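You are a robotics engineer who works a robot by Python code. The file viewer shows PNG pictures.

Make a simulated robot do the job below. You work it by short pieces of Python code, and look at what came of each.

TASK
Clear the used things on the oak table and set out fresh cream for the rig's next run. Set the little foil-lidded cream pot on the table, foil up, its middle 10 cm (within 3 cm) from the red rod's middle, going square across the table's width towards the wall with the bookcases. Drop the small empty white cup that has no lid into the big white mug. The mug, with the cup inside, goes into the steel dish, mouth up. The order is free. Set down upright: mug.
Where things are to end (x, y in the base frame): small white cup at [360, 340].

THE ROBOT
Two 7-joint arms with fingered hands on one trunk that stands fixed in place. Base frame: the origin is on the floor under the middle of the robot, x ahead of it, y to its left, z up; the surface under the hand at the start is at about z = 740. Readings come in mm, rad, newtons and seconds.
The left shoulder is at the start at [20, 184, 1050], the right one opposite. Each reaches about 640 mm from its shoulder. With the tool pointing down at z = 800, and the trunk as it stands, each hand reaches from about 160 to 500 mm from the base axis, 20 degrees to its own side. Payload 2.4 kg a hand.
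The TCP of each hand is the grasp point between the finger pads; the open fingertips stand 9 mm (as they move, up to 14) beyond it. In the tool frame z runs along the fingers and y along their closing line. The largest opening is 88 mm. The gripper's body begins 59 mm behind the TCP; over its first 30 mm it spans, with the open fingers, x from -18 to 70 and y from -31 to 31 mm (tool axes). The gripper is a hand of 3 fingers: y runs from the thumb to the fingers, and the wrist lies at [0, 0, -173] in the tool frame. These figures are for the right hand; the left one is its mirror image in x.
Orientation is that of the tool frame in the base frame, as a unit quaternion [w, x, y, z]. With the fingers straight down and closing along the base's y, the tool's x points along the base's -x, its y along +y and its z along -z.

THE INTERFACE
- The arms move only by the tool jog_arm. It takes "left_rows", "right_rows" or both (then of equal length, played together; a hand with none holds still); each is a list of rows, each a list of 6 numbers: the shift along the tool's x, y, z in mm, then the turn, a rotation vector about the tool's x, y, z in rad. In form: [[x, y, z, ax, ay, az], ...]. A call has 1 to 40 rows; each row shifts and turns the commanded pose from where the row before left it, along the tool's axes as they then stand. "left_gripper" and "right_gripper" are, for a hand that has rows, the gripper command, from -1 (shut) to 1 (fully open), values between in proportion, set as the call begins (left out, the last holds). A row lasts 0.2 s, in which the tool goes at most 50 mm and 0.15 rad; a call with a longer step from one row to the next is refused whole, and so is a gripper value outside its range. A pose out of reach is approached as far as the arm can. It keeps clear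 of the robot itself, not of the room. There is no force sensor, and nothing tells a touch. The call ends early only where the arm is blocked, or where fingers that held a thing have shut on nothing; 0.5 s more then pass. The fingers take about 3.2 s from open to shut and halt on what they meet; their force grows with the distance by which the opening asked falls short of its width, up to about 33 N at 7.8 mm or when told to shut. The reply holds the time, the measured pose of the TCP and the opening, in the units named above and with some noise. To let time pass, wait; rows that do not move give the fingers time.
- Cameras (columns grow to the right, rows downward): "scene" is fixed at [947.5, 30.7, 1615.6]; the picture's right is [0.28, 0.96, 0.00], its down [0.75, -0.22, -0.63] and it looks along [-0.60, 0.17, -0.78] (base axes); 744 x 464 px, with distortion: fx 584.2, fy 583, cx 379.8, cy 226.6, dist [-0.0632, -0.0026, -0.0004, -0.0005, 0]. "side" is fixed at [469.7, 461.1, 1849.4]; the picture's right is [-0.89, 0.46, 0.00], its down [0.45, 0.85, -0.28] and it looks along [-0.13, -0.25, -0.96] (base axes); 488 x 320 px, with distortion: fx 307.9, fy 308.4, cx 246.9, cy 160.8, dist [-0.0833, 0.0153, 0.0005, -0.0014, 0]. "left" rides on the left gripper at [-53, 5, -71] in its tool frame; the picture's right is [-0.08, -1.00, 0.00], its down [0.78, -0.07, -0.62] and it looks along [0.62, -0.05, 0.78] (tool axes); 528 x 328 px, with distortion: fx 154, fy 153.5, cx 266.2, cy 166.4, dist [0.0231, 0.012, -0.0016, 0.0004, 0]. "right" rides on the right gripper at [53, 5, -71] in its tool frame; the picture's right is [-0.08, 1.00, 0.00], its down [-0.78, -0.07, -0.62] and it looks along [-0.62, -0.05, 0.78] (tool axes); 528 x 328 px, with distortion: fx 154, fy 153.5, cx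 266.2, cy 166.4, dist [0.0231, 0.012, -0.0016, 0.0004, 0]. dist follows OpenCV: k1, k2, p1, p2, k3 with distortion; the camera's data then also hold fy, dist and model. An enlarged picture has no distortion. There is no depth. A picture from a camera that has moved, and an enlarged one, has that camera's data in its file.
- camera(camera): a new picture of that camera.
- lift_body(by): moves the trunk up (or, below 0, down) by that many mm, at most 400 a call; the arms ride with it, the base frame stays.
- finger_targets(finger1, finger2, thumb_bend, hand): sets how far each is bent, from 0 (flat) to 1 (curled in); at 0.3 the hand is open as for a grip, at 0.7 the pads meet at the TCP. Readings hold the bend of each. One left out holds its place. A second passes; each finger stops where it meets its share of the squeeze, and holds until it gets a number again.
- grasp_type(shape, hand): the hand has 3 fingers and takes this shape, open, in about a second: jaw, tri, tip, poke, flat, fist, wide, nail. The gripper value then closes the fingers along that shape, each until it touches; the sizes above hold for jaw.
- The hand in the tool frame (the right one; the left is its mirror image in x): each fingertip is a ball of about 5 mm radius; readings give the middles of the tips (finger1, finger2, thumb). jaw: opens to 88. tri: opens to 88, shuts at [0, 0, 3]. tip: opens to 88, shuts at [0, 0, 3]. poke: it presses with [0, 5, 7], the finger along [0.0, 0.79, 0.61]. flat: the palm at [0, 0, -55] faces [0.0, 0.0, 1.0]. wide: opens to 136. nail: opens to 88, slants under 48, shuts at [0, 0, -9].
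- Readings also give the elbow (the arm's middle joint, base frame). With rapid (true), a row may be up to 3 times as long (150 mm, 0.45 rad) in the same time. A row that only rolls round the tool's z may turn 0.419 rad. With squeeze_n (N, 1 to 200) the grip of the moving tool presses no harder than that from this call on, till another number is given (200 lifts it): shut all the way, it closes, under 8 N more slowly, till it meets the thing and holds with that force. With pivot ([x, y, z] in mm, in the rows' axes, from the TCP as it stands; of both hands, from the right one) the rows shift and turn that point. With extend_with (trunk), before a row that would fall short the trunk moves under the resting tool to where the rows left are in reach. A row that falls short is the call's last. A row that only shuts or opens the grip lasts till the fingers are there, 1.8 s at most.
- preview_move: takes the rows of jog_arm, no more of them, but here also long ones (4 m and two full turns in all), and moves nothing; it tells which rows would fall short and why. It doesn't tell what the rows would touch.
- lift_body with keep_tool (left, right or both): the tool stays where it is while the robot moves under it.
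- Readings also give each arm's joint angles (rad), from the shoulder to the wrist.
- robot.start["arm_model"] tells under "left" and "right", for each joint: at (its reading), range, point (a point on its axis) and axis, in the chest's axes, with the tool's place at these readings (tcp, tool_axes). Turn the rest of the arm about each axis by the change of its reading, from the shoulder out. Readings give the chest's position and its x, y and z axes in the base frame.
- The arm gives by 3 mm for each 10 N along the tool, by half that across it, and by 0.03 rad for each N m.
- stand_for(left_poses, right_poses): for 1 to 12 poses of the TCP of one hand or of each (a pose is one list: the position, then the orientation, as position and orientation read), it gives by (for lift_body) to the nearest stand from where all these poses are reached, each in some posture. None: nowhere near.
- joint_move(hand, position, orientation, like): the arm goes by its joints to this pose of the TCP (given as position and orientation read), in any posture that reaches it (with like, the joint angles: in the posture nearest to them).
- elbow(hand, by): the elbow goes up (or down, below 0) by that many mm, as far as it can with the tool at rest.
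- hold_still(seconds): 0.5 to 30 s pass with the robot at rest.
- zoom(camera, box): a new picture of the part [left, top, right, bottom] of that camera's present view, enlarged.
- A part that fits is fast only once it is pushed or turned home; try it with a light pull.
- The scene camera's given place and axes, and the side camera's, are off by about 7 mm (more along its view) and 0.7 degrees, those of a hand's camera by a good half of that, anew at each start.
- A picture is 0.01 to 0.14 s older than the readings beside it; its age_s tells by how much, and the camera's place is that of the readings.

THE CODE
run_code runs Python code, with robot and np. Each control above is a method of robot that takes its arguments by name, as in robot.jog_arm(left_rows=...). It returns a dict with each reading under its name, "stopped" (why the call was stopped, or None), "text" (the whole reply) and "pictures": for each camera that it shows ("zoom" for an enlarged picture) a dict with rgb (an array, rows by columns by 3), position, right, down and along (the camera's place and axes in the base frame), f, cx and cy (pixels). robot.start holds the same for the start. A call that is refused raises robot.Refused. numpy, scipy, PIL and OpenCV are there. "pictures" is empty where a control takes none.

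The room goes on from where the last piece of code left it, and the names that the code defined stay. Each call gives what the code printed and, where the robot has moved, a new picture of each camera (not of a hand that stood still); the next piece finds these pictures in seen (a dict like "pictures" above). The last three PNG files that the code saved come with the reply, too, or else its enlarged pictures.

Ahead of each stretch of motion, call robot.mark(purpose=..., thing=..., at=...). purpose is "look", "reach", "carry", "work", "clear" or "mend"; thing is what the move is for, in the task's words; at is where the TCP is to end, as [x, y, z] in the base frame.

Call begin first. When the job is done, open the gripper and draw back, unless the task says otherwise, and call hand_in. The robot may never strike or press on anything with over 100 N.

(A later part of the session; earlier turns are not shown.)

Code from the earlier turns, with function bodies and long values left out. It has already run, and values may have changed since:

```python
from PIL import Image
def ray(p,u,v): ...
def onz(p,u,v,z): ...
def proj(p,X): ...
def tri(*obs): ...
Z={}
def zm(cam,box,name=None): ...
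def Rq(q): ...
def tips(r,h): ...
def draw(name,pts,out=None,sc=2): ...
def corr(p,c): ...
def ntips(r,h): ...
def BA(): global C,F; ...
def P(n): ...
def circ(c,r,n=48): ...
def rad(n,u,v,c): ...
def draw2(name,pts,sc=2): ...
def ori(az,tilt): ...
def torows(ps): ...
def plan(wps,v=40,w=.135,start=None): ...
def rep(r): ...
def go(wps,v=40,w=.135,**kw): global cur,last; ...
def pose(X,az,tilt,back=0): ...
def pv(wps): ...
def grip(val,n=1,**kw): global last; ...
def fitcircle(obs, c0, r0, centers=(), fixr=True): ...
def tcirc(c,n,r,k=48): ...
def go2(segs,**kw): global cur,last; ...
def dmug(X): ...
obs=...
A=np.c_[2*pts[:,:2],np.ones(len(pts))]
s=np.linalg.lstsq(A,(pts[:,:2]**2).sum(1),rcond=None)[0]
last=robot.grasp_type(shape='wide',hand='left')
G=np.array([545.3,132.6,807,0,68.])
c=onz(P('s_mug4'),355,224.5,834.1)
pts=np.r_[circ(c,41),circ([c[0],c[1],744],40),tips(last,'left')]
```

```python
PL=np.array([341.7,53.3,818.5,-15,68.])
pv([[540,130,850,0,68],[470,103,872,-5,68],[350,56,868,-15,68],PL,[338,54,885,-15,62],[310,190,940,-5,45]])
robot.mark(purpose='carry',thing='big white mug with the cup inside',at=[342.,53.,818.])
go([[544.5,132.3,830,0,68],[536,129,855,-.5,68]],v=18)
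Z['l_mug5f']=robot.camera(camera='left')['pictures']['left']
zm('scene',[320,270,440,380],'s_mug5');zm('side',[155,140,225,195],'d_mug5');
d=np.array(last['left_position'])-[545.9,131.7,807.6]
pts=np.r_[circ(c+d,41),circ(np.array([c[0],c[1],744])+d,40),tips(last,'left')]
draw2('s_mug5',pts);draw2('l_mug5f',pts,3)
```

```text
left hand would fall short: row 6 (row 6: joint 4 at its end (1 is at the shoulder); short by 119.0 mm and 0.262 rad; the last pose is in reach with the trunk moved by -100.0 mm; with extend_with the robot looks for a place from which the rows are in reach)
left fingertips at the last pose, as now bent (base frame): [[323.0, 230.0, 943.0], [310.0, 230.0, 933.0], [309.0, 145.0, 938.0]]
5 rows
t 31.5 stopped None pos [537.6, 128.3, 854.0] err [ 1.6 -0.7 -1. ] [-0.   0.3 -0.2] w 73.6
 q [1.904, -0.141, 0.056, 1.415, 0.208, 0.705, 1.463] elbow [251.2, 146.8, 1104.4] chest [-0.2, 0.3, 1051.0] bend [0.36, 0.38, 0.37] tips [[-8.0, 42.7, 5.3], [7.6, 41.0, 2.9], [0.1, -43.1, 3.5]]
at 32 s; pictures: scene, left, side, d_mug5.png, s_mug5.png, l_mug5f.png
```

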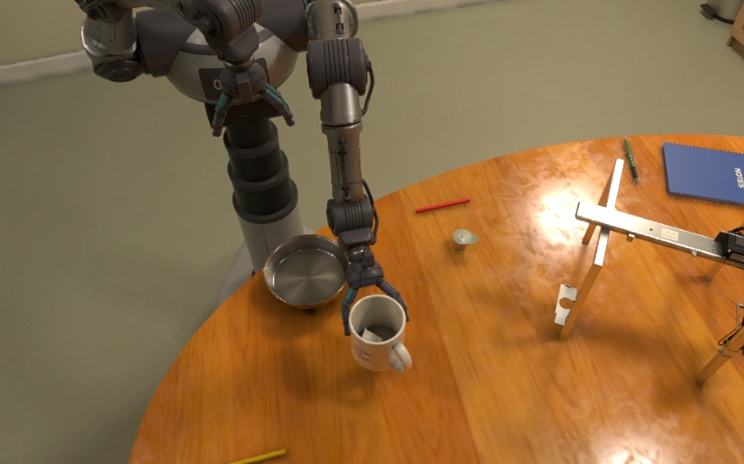

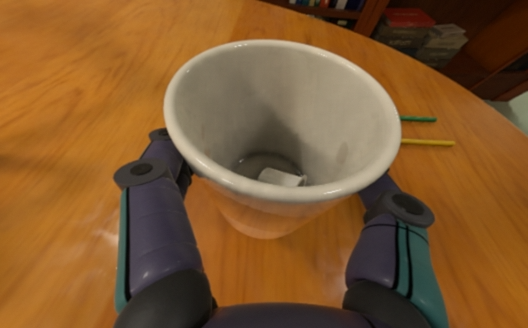

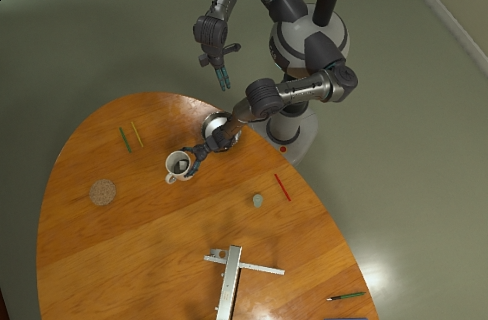

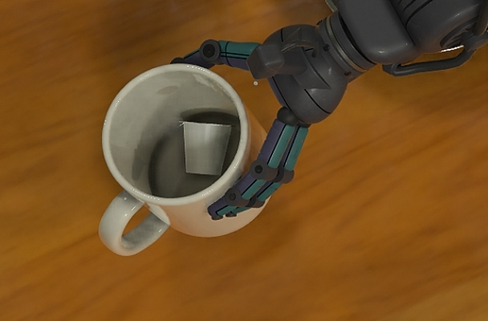

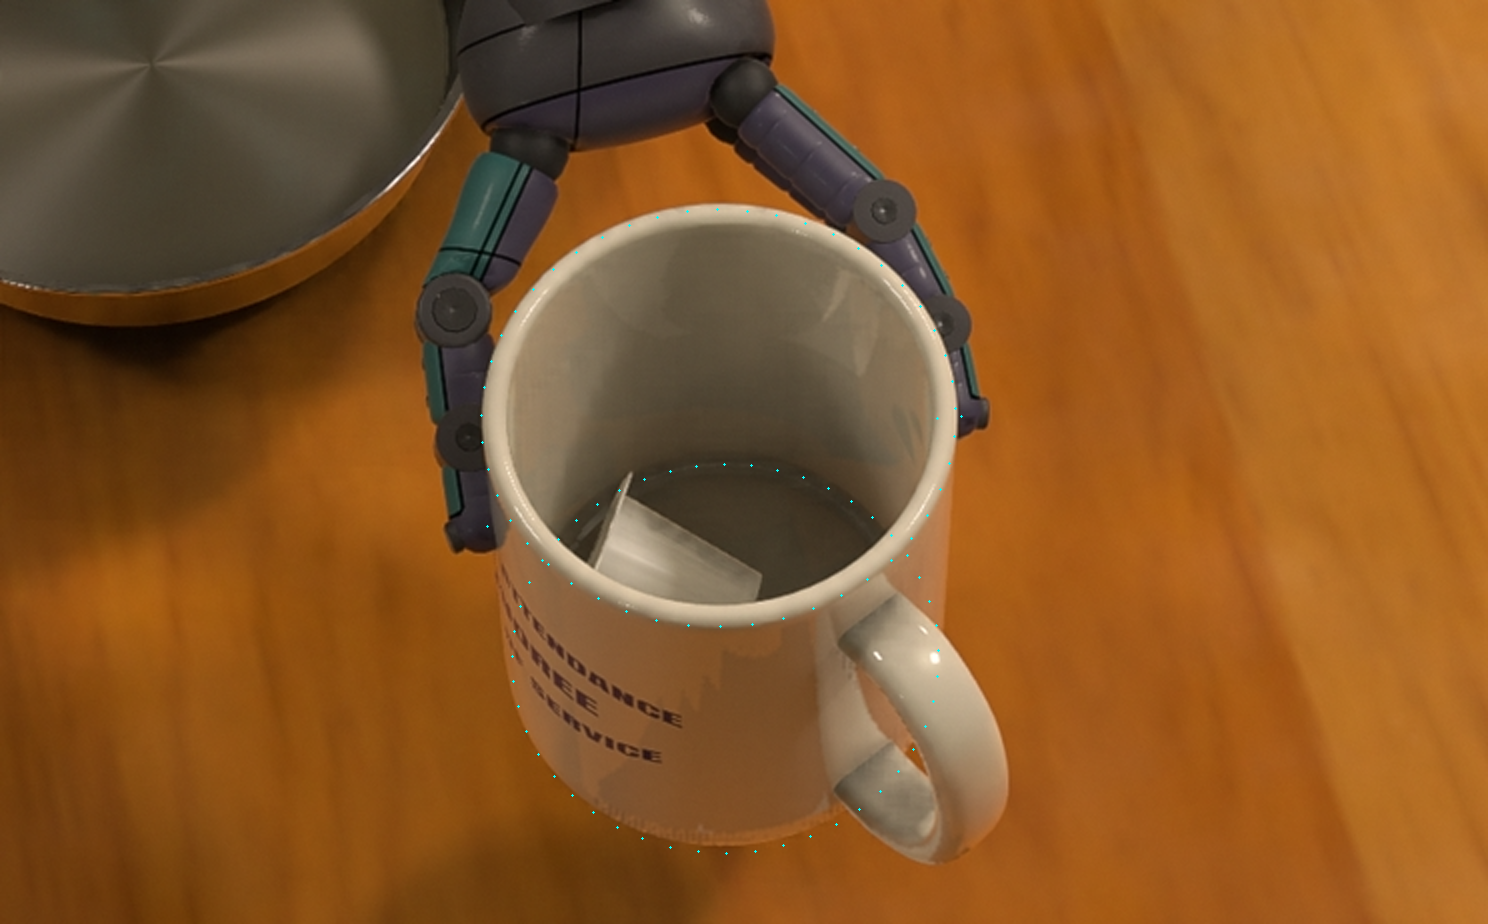

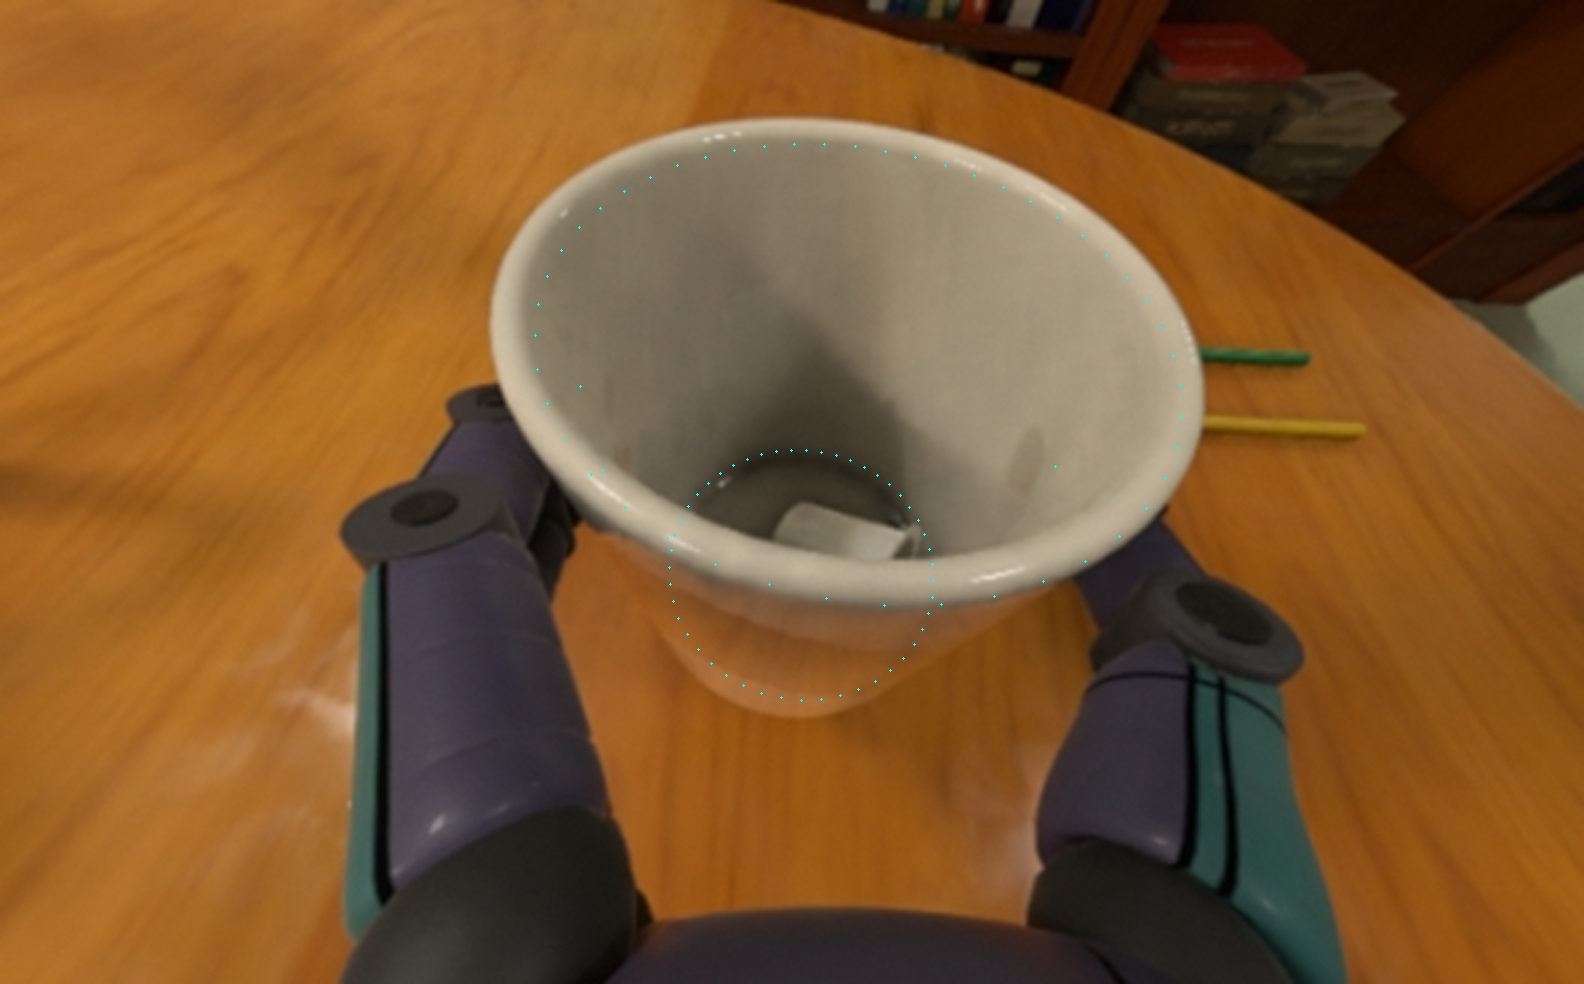

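```python
wps=[[480,106,873,-5,69],[365,62,872,-14,69],[343,53.8,858,-15,69],[341.7,53.3,832,-15,69]]
ps=plan(wps,v=26);print(ps)
t=robot.preview_move(left_rows=torows(ps))['text'];print(t)
if t.startswith('every'):
    go(wps,v=26)
    Z['l_mug6f']=robot.camera(camera='left')['pictures']['left']
    zm('scene',[245,195,365,320],'s_mug6');zm('side',[190,100,255,155],'d_mug6');zm('right',[235,40,330,130],'r_mug6');
```

```text
[[536.  129.  855.   -0.5  68. ]
 [527.7 125.5 858.7  -1.2  68.2]
 [511.  118.6 866.   -2.5  68.6]
 [489.3 109.7 872.3  -4.3  69. ]
 [466.7 100.7 873.   -6.1  69. ]
 [444.   91.9 872.9  -8.   69. ]
 [421.2  83.2 872.8  -9.9  69. ]
 [398.5  74.6 872.6 -11.8  69. ]
 [375.7  66.  872.2 -13.4  69. ]
 [353.4  57.7 868.4 -14.6  69. ]
 [342.4  53.6 852.9 -15.   69. ]
 [341.8  53.3 839.  -15.   69. ]
 [341.7  53.3 832.  -15.   69. ]]
every row is in reach
left fingertips at the last pose, as now bent (base frame): [[360.0, 92.0, 838.0], [352.0, 92.0, 824.0], [333.0, 10.0, 832.0]]
12 rows
t 34.2 stopped None pos [340.8, 52.3, 833.5] err [-0.9 -1.   1.5] [ 0.   0.  -0.2] w 73.3
 q [1.906, -0.14, 0.367, 2.272, 0.101, 1.569, 1.29] elbow [251.4, 140.2, 1102.8] chest [-0.4, -0.4, 1048.8] bend [0.36, 0.38, 0.37] tips [[-8.0, 42.7, 5.3], [7.6, 41.0, 2.9], [0.1, -43.1, 3.5]]
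at 34 s; pictures: scene, left, side, s_mug6.png, d_mug6.png, r_mug6.png
```

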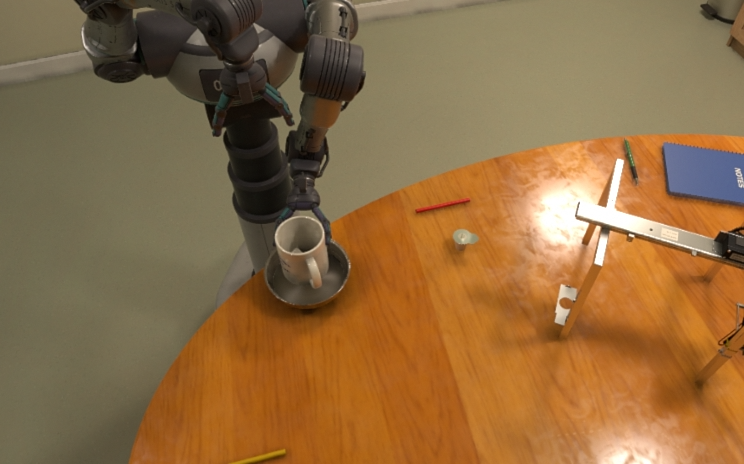

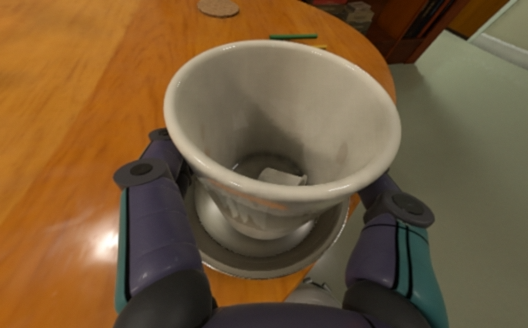

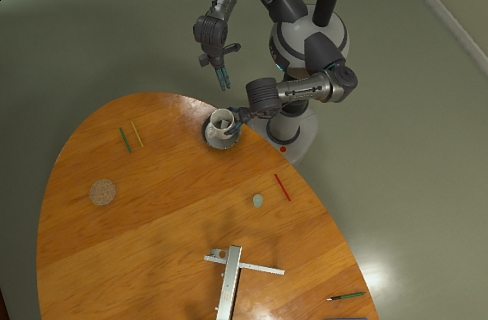

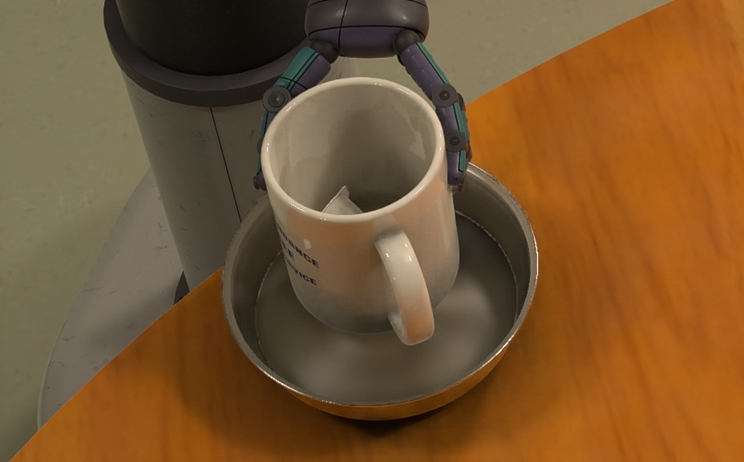

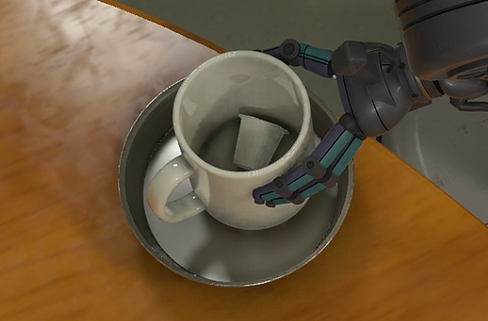

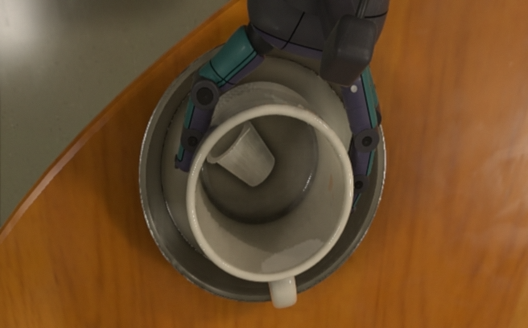

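```python
X,e=tri((P('s_mug6'),353,149),(P('d_mug6'),242,114),(P('r_mug6'),269.5,192));print(X,e)
obs=[('s_dish',*a) for a in [(204,280),(220,223),(250,182),(300,150),(350,135),(400,134),(450,148),(490,174),(521,216),(531,260)]]
obs+=[('d_dish',*a) for a in [(133,178),(141,139),(170,101),(235,78),(290,89),(330,122),(347,170),(337,219),(300,260),(240,277),(180,260),(146,226)]]
obs+=[('r_dish',*a) for a in [(161,175),(172,125),(205,80),(260,56),(310,70),(345,110),(355,160),(338,222),(300,259),(250,271),(200,255),(171,220)]]
fitcircle(obs,F['dish'],64,fixr=False)
pts=np.r_[circ(X,41),circ(X-[0,0,90],40),circ(F['dish'],64)]
draw2('s_mug6',pts);draw2('d_mug6',pts,3)
```

```text
[346.3  48.  859. ] [0.7, 1.3, 1.0]
c [359.2  50.5 755.1] lean deg [-1.4  1.2] r 62.8 rms 0.44
at 34 s; pictures: s_mug6.png, d_mug6.png
```

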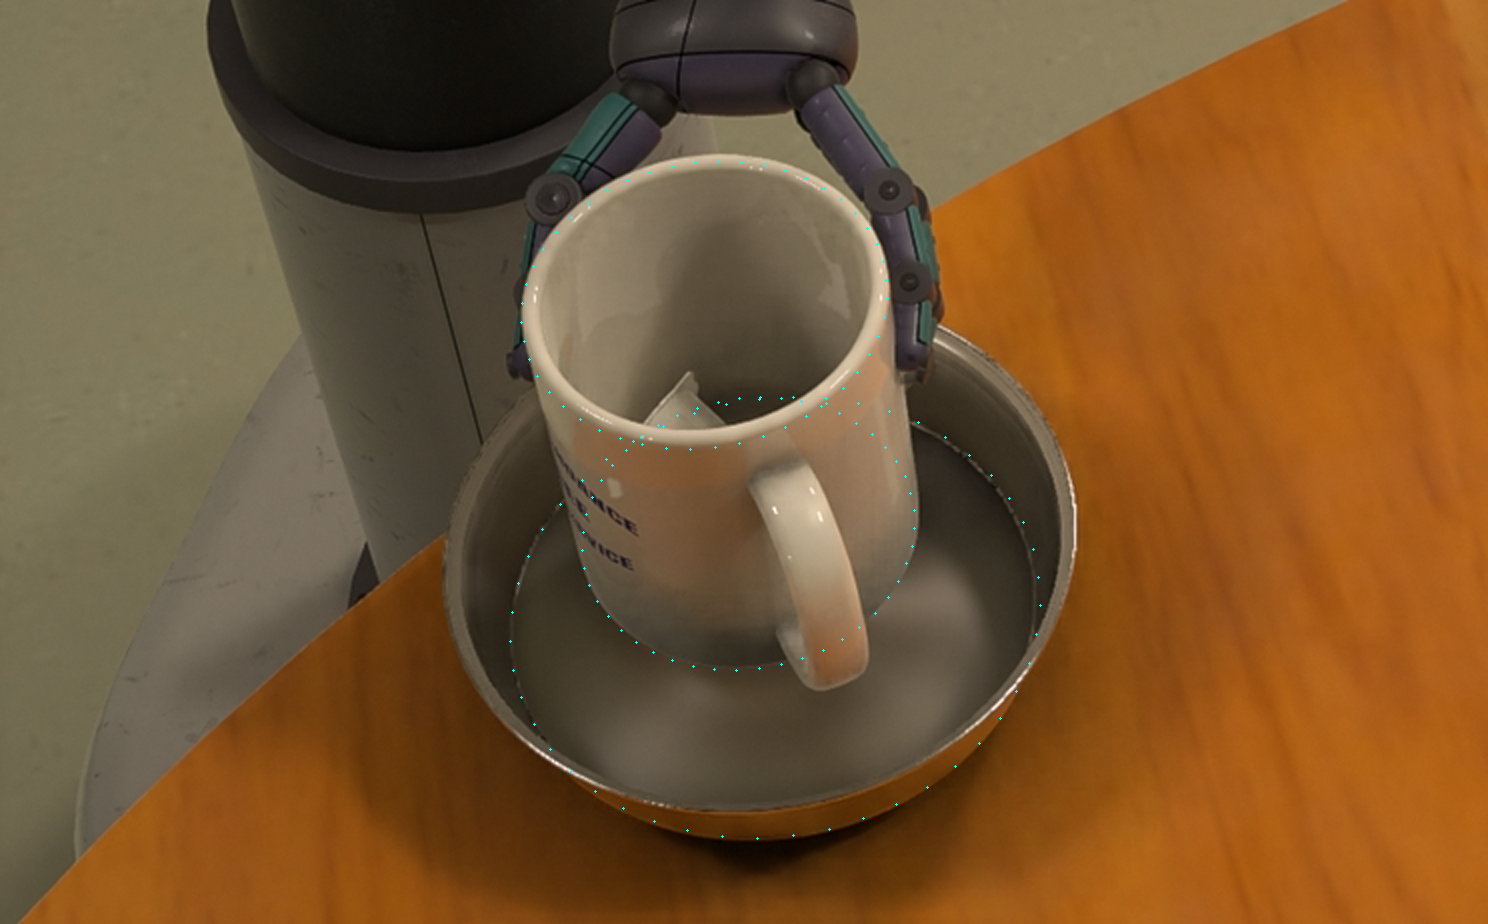

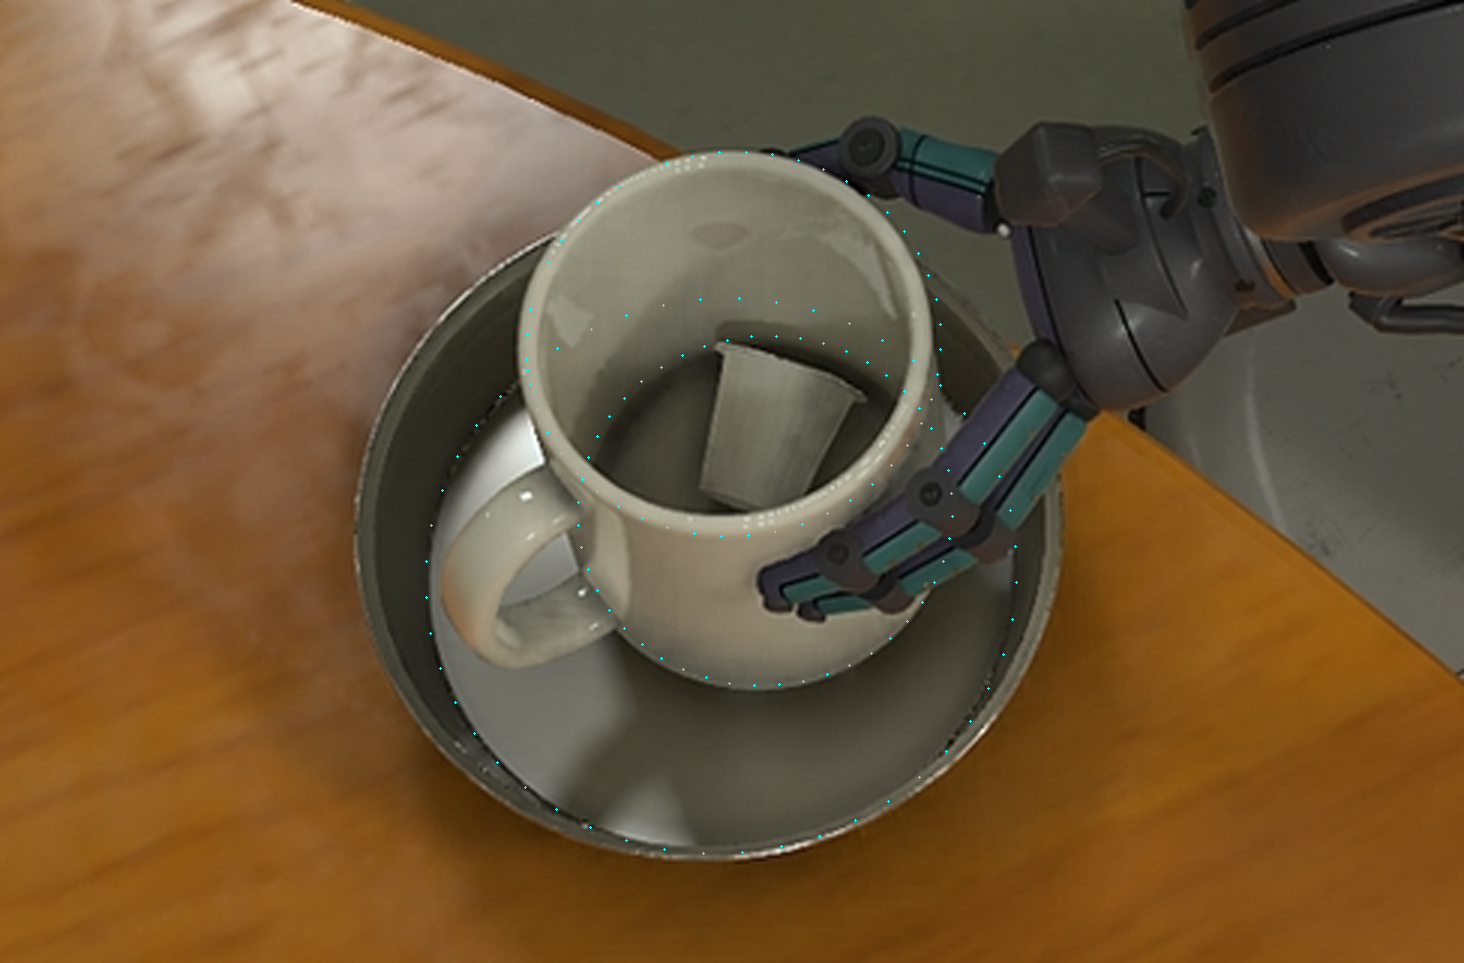

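```python
go([[344.7,54.5,816.5,-15,69]],v=5)
Z['l_mug7f']=robot.camera(camera='left')['pictures']['left']
zm('scene',[245,195,365,320],'s_mug7');zm('side',[190,100,255,155],'d_mug7')
def edge(im,col,r0,r1):
    g=im[r0:r1,col-4:col+5,2].astype(float).mean(1);d=np.abs(np.diff(g));i=d.argmax();w=d[max(i-2,0):i+3];return round(r0+max(i-2,0)+(w*np.arange(len(w))).sum()/w.sum(),1)
for k in ['l_mug3f','l_mug5f','l_mug6f','l_mug7f']: print(k,edge(Z[k]['rgb'],245,30,46),edge(Z[k]['rgb'],240,175,194))
Image.fromarray(np.vstack([np.hstack([Z[k]['rgb'] for k in ks]) for ks in (['l_mug3f','l_mug5f'],['l_mug7f','l_mug6f'])])).save('cmp.png')
```

```text
6 rows
t 35.7 stopped None pos [345.2, 53.2, 820.2] err [ 0.5 -1.3  3.7] [ 0.1 -0.2 -0.3] w 72.9
 q [1.845, -0.141, 0.332, 2.213, 0.066, 1.573, 1.3] elbow [253.3, 140.8, 1089.3] chest [-0.2, 0.0, 1049.2] bend [0.36, 0.38, 0.37] tips [[-8.3, 41.1, 4.7], [7.6, 41.0, 2.9], [-0.6, -43.6, 3.0]]
l_mug3f 36.8 178.1
l_mug5f 39.2 175.6
l_mug6f 39.6 175.5
l_mug7f 37.1 175.6
at 36 s; pictures: scene, left, side, s_mug7.png, d_mug7.png, cmp.png
```

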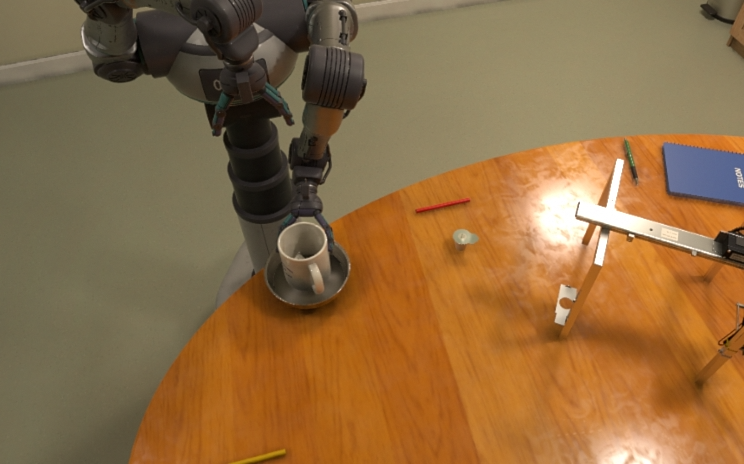

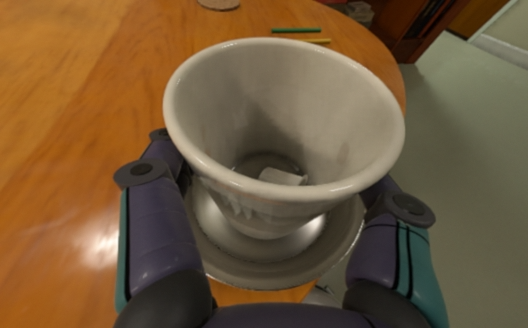

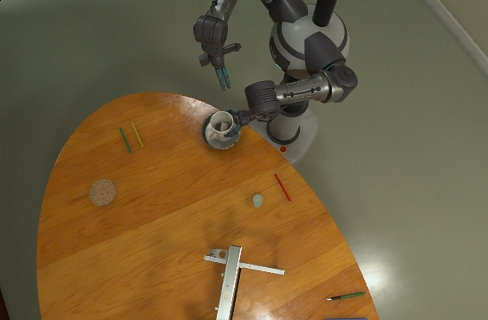

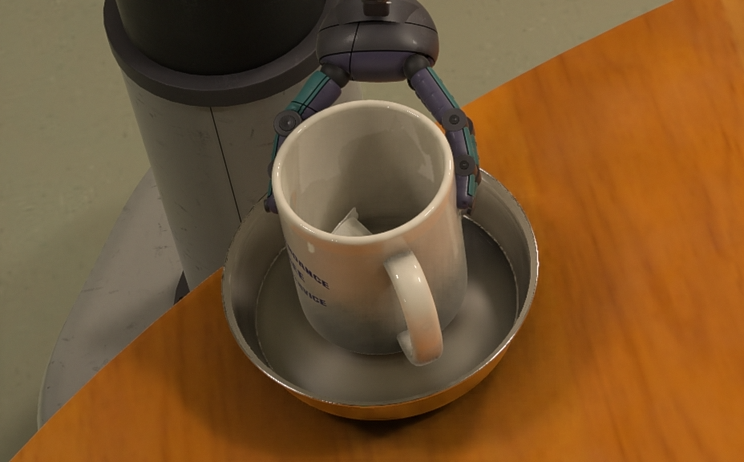

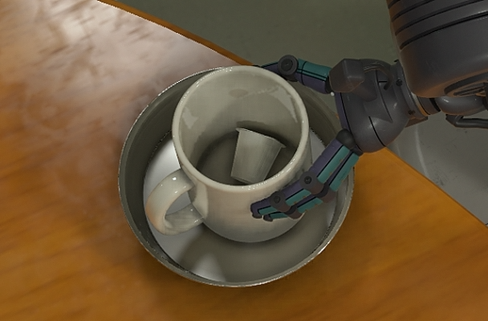

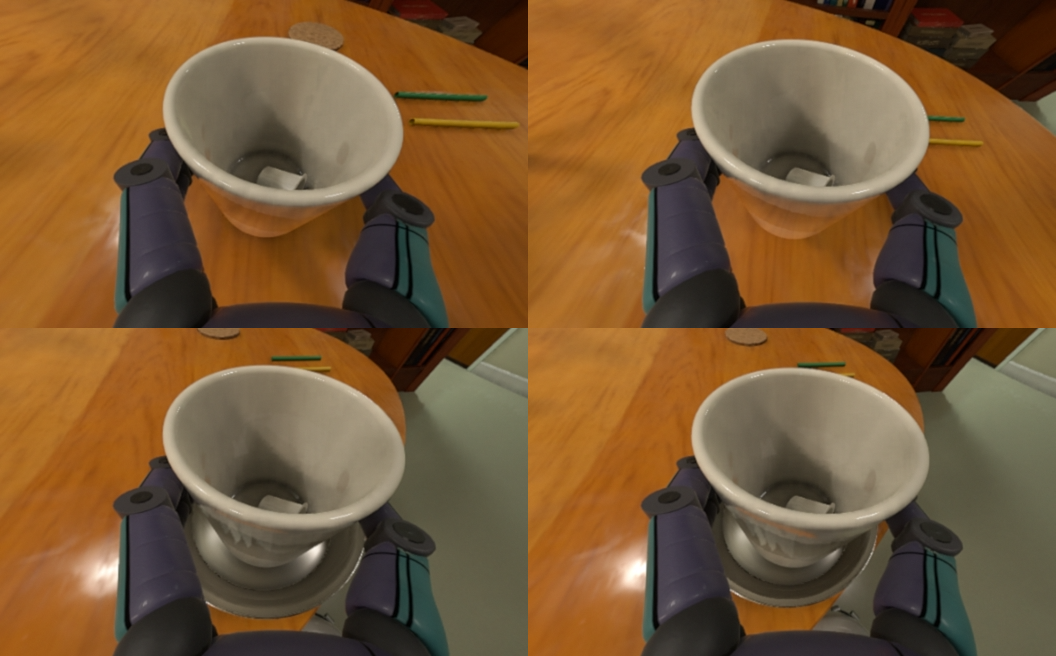

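```python
wps=[[345,54.5,880,-15,65],[368,110,915,-8,46],[395,200,930,0,27]]
ps=plan(wps,v=32);t=robot.preview_move(left_rows=torows(ps))['text'];print(t)
robot.mark(purpose='clear',thing='big white mug',at=[395.,200.,930.])
grip(0.8)
if t.startswith('every') and last['left_gripper_width']>105:
    go(wps,v=32)
zm('scene',[245,195,365,320],'s_end');zm('side',[190,100,255,155],'d_end');zm('scene',[400,185,500,265],'s_end2');
```

```text
every row is in reach
left fingertips at the last pose, as now bent (base frame): [[404.0, 241.0, 929.0], [389.0, 240.0, 924.0], [396.0, 155.0, 928.0]]
t 37.5 stopped None pos [345.1, 53.3, 816.9] err [ 0.4 -1.2  0.4] [-0.1  0.1 -0.2] w 122.4
 q [1.834, -0.145, 0.328, 2.204, 0.068, 1.571, 1.3] elbow [252.8, 142.9, 1085.3] chest [0.3, 0.2, 1049.1] bend [0.02, 0.07, 0.0] tips [[-8.2, 67.8, -9.4], [8.0, 64.9, -6.6], [0.0, -66.7, -8.9]]
10 rows
t 39.9 stopped None pos [395.7, 198.4, 928.9] err [ 0.7 -1.6 -1.1] [ 0.2 -0.1  0.1] w 123.2
 q [2.613, -0.051, -0.103, 1.972, 0.606, -0.208, 0.962] elbow [161.1, 174.7, 1241.1] chest [1.1, -0.2, 1049.6] bend [0.04, 0.04, 0.0] tips [[-8.4, 66.7, -8.6], [7.5, 67.0, -8.4], [0.0, -66.7, -8.9]]
at 40 s; pictures: scene, left, side, s_end.png, d_end.png, s_end2.png
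```

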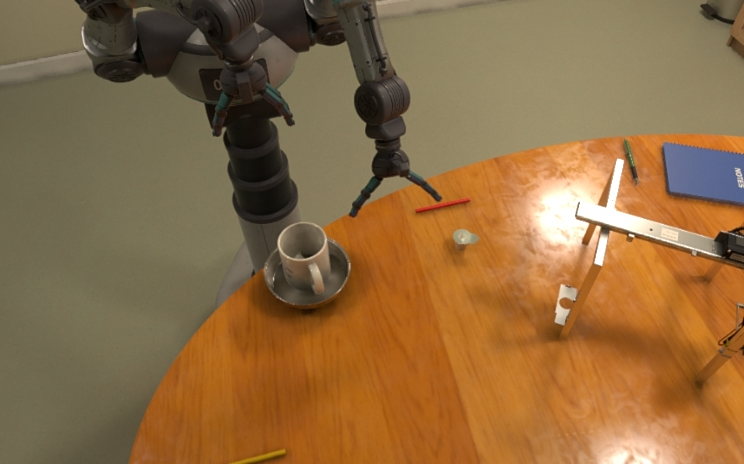

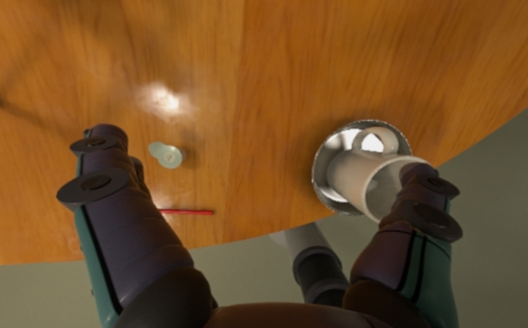

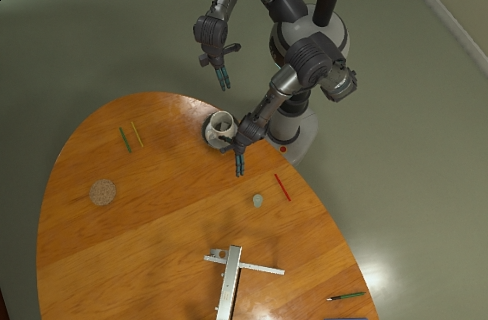

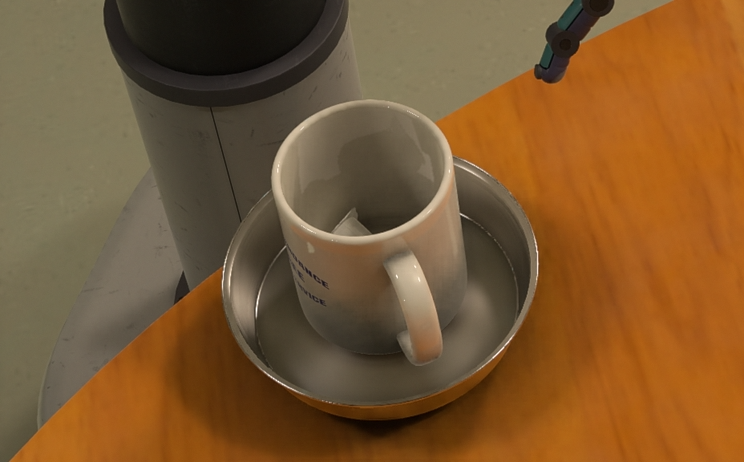

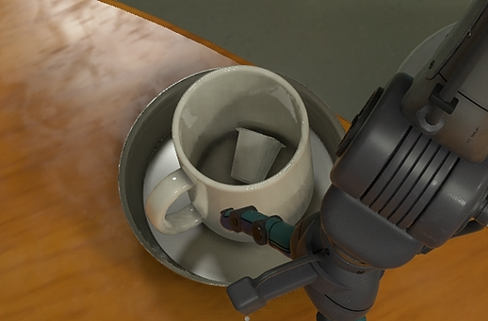

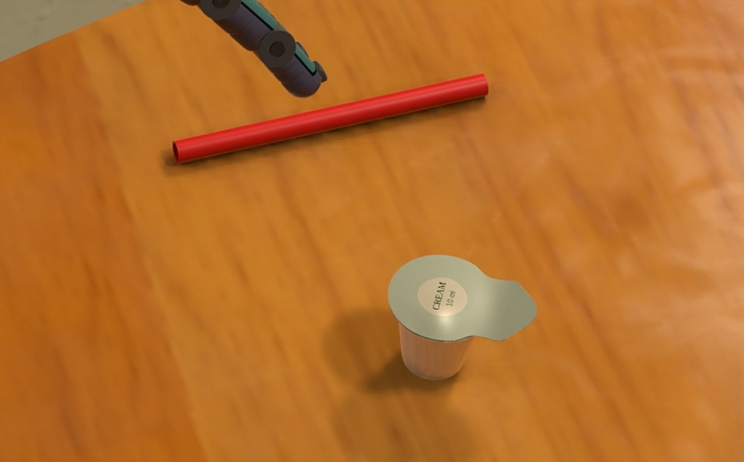

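```python
a=onz(P('s_end2'),175,152,745.5);b=onz(P('s_end2'),486,85,745.5);p=onz(P('s_end2'),442,297,772)
print('rod mid',(a+b)/2,'pot',p,'offset',p-(a+b)/2)
print('mug',tri((P('s_end'),362.5,171),(P('d_end'),240.5,129)))
```

```text
rod mid [258.5 338.9 745.5] pot [360.6 338.1 772. ] offset [102.1  -0.8  26.5]
mug (array([351.1,  51. , 848.2]), [0.4, 0.4])
at 40 s; pictures: none, as the robot has not moved
```

Request:
hand_in()

```text
Handed in.
```

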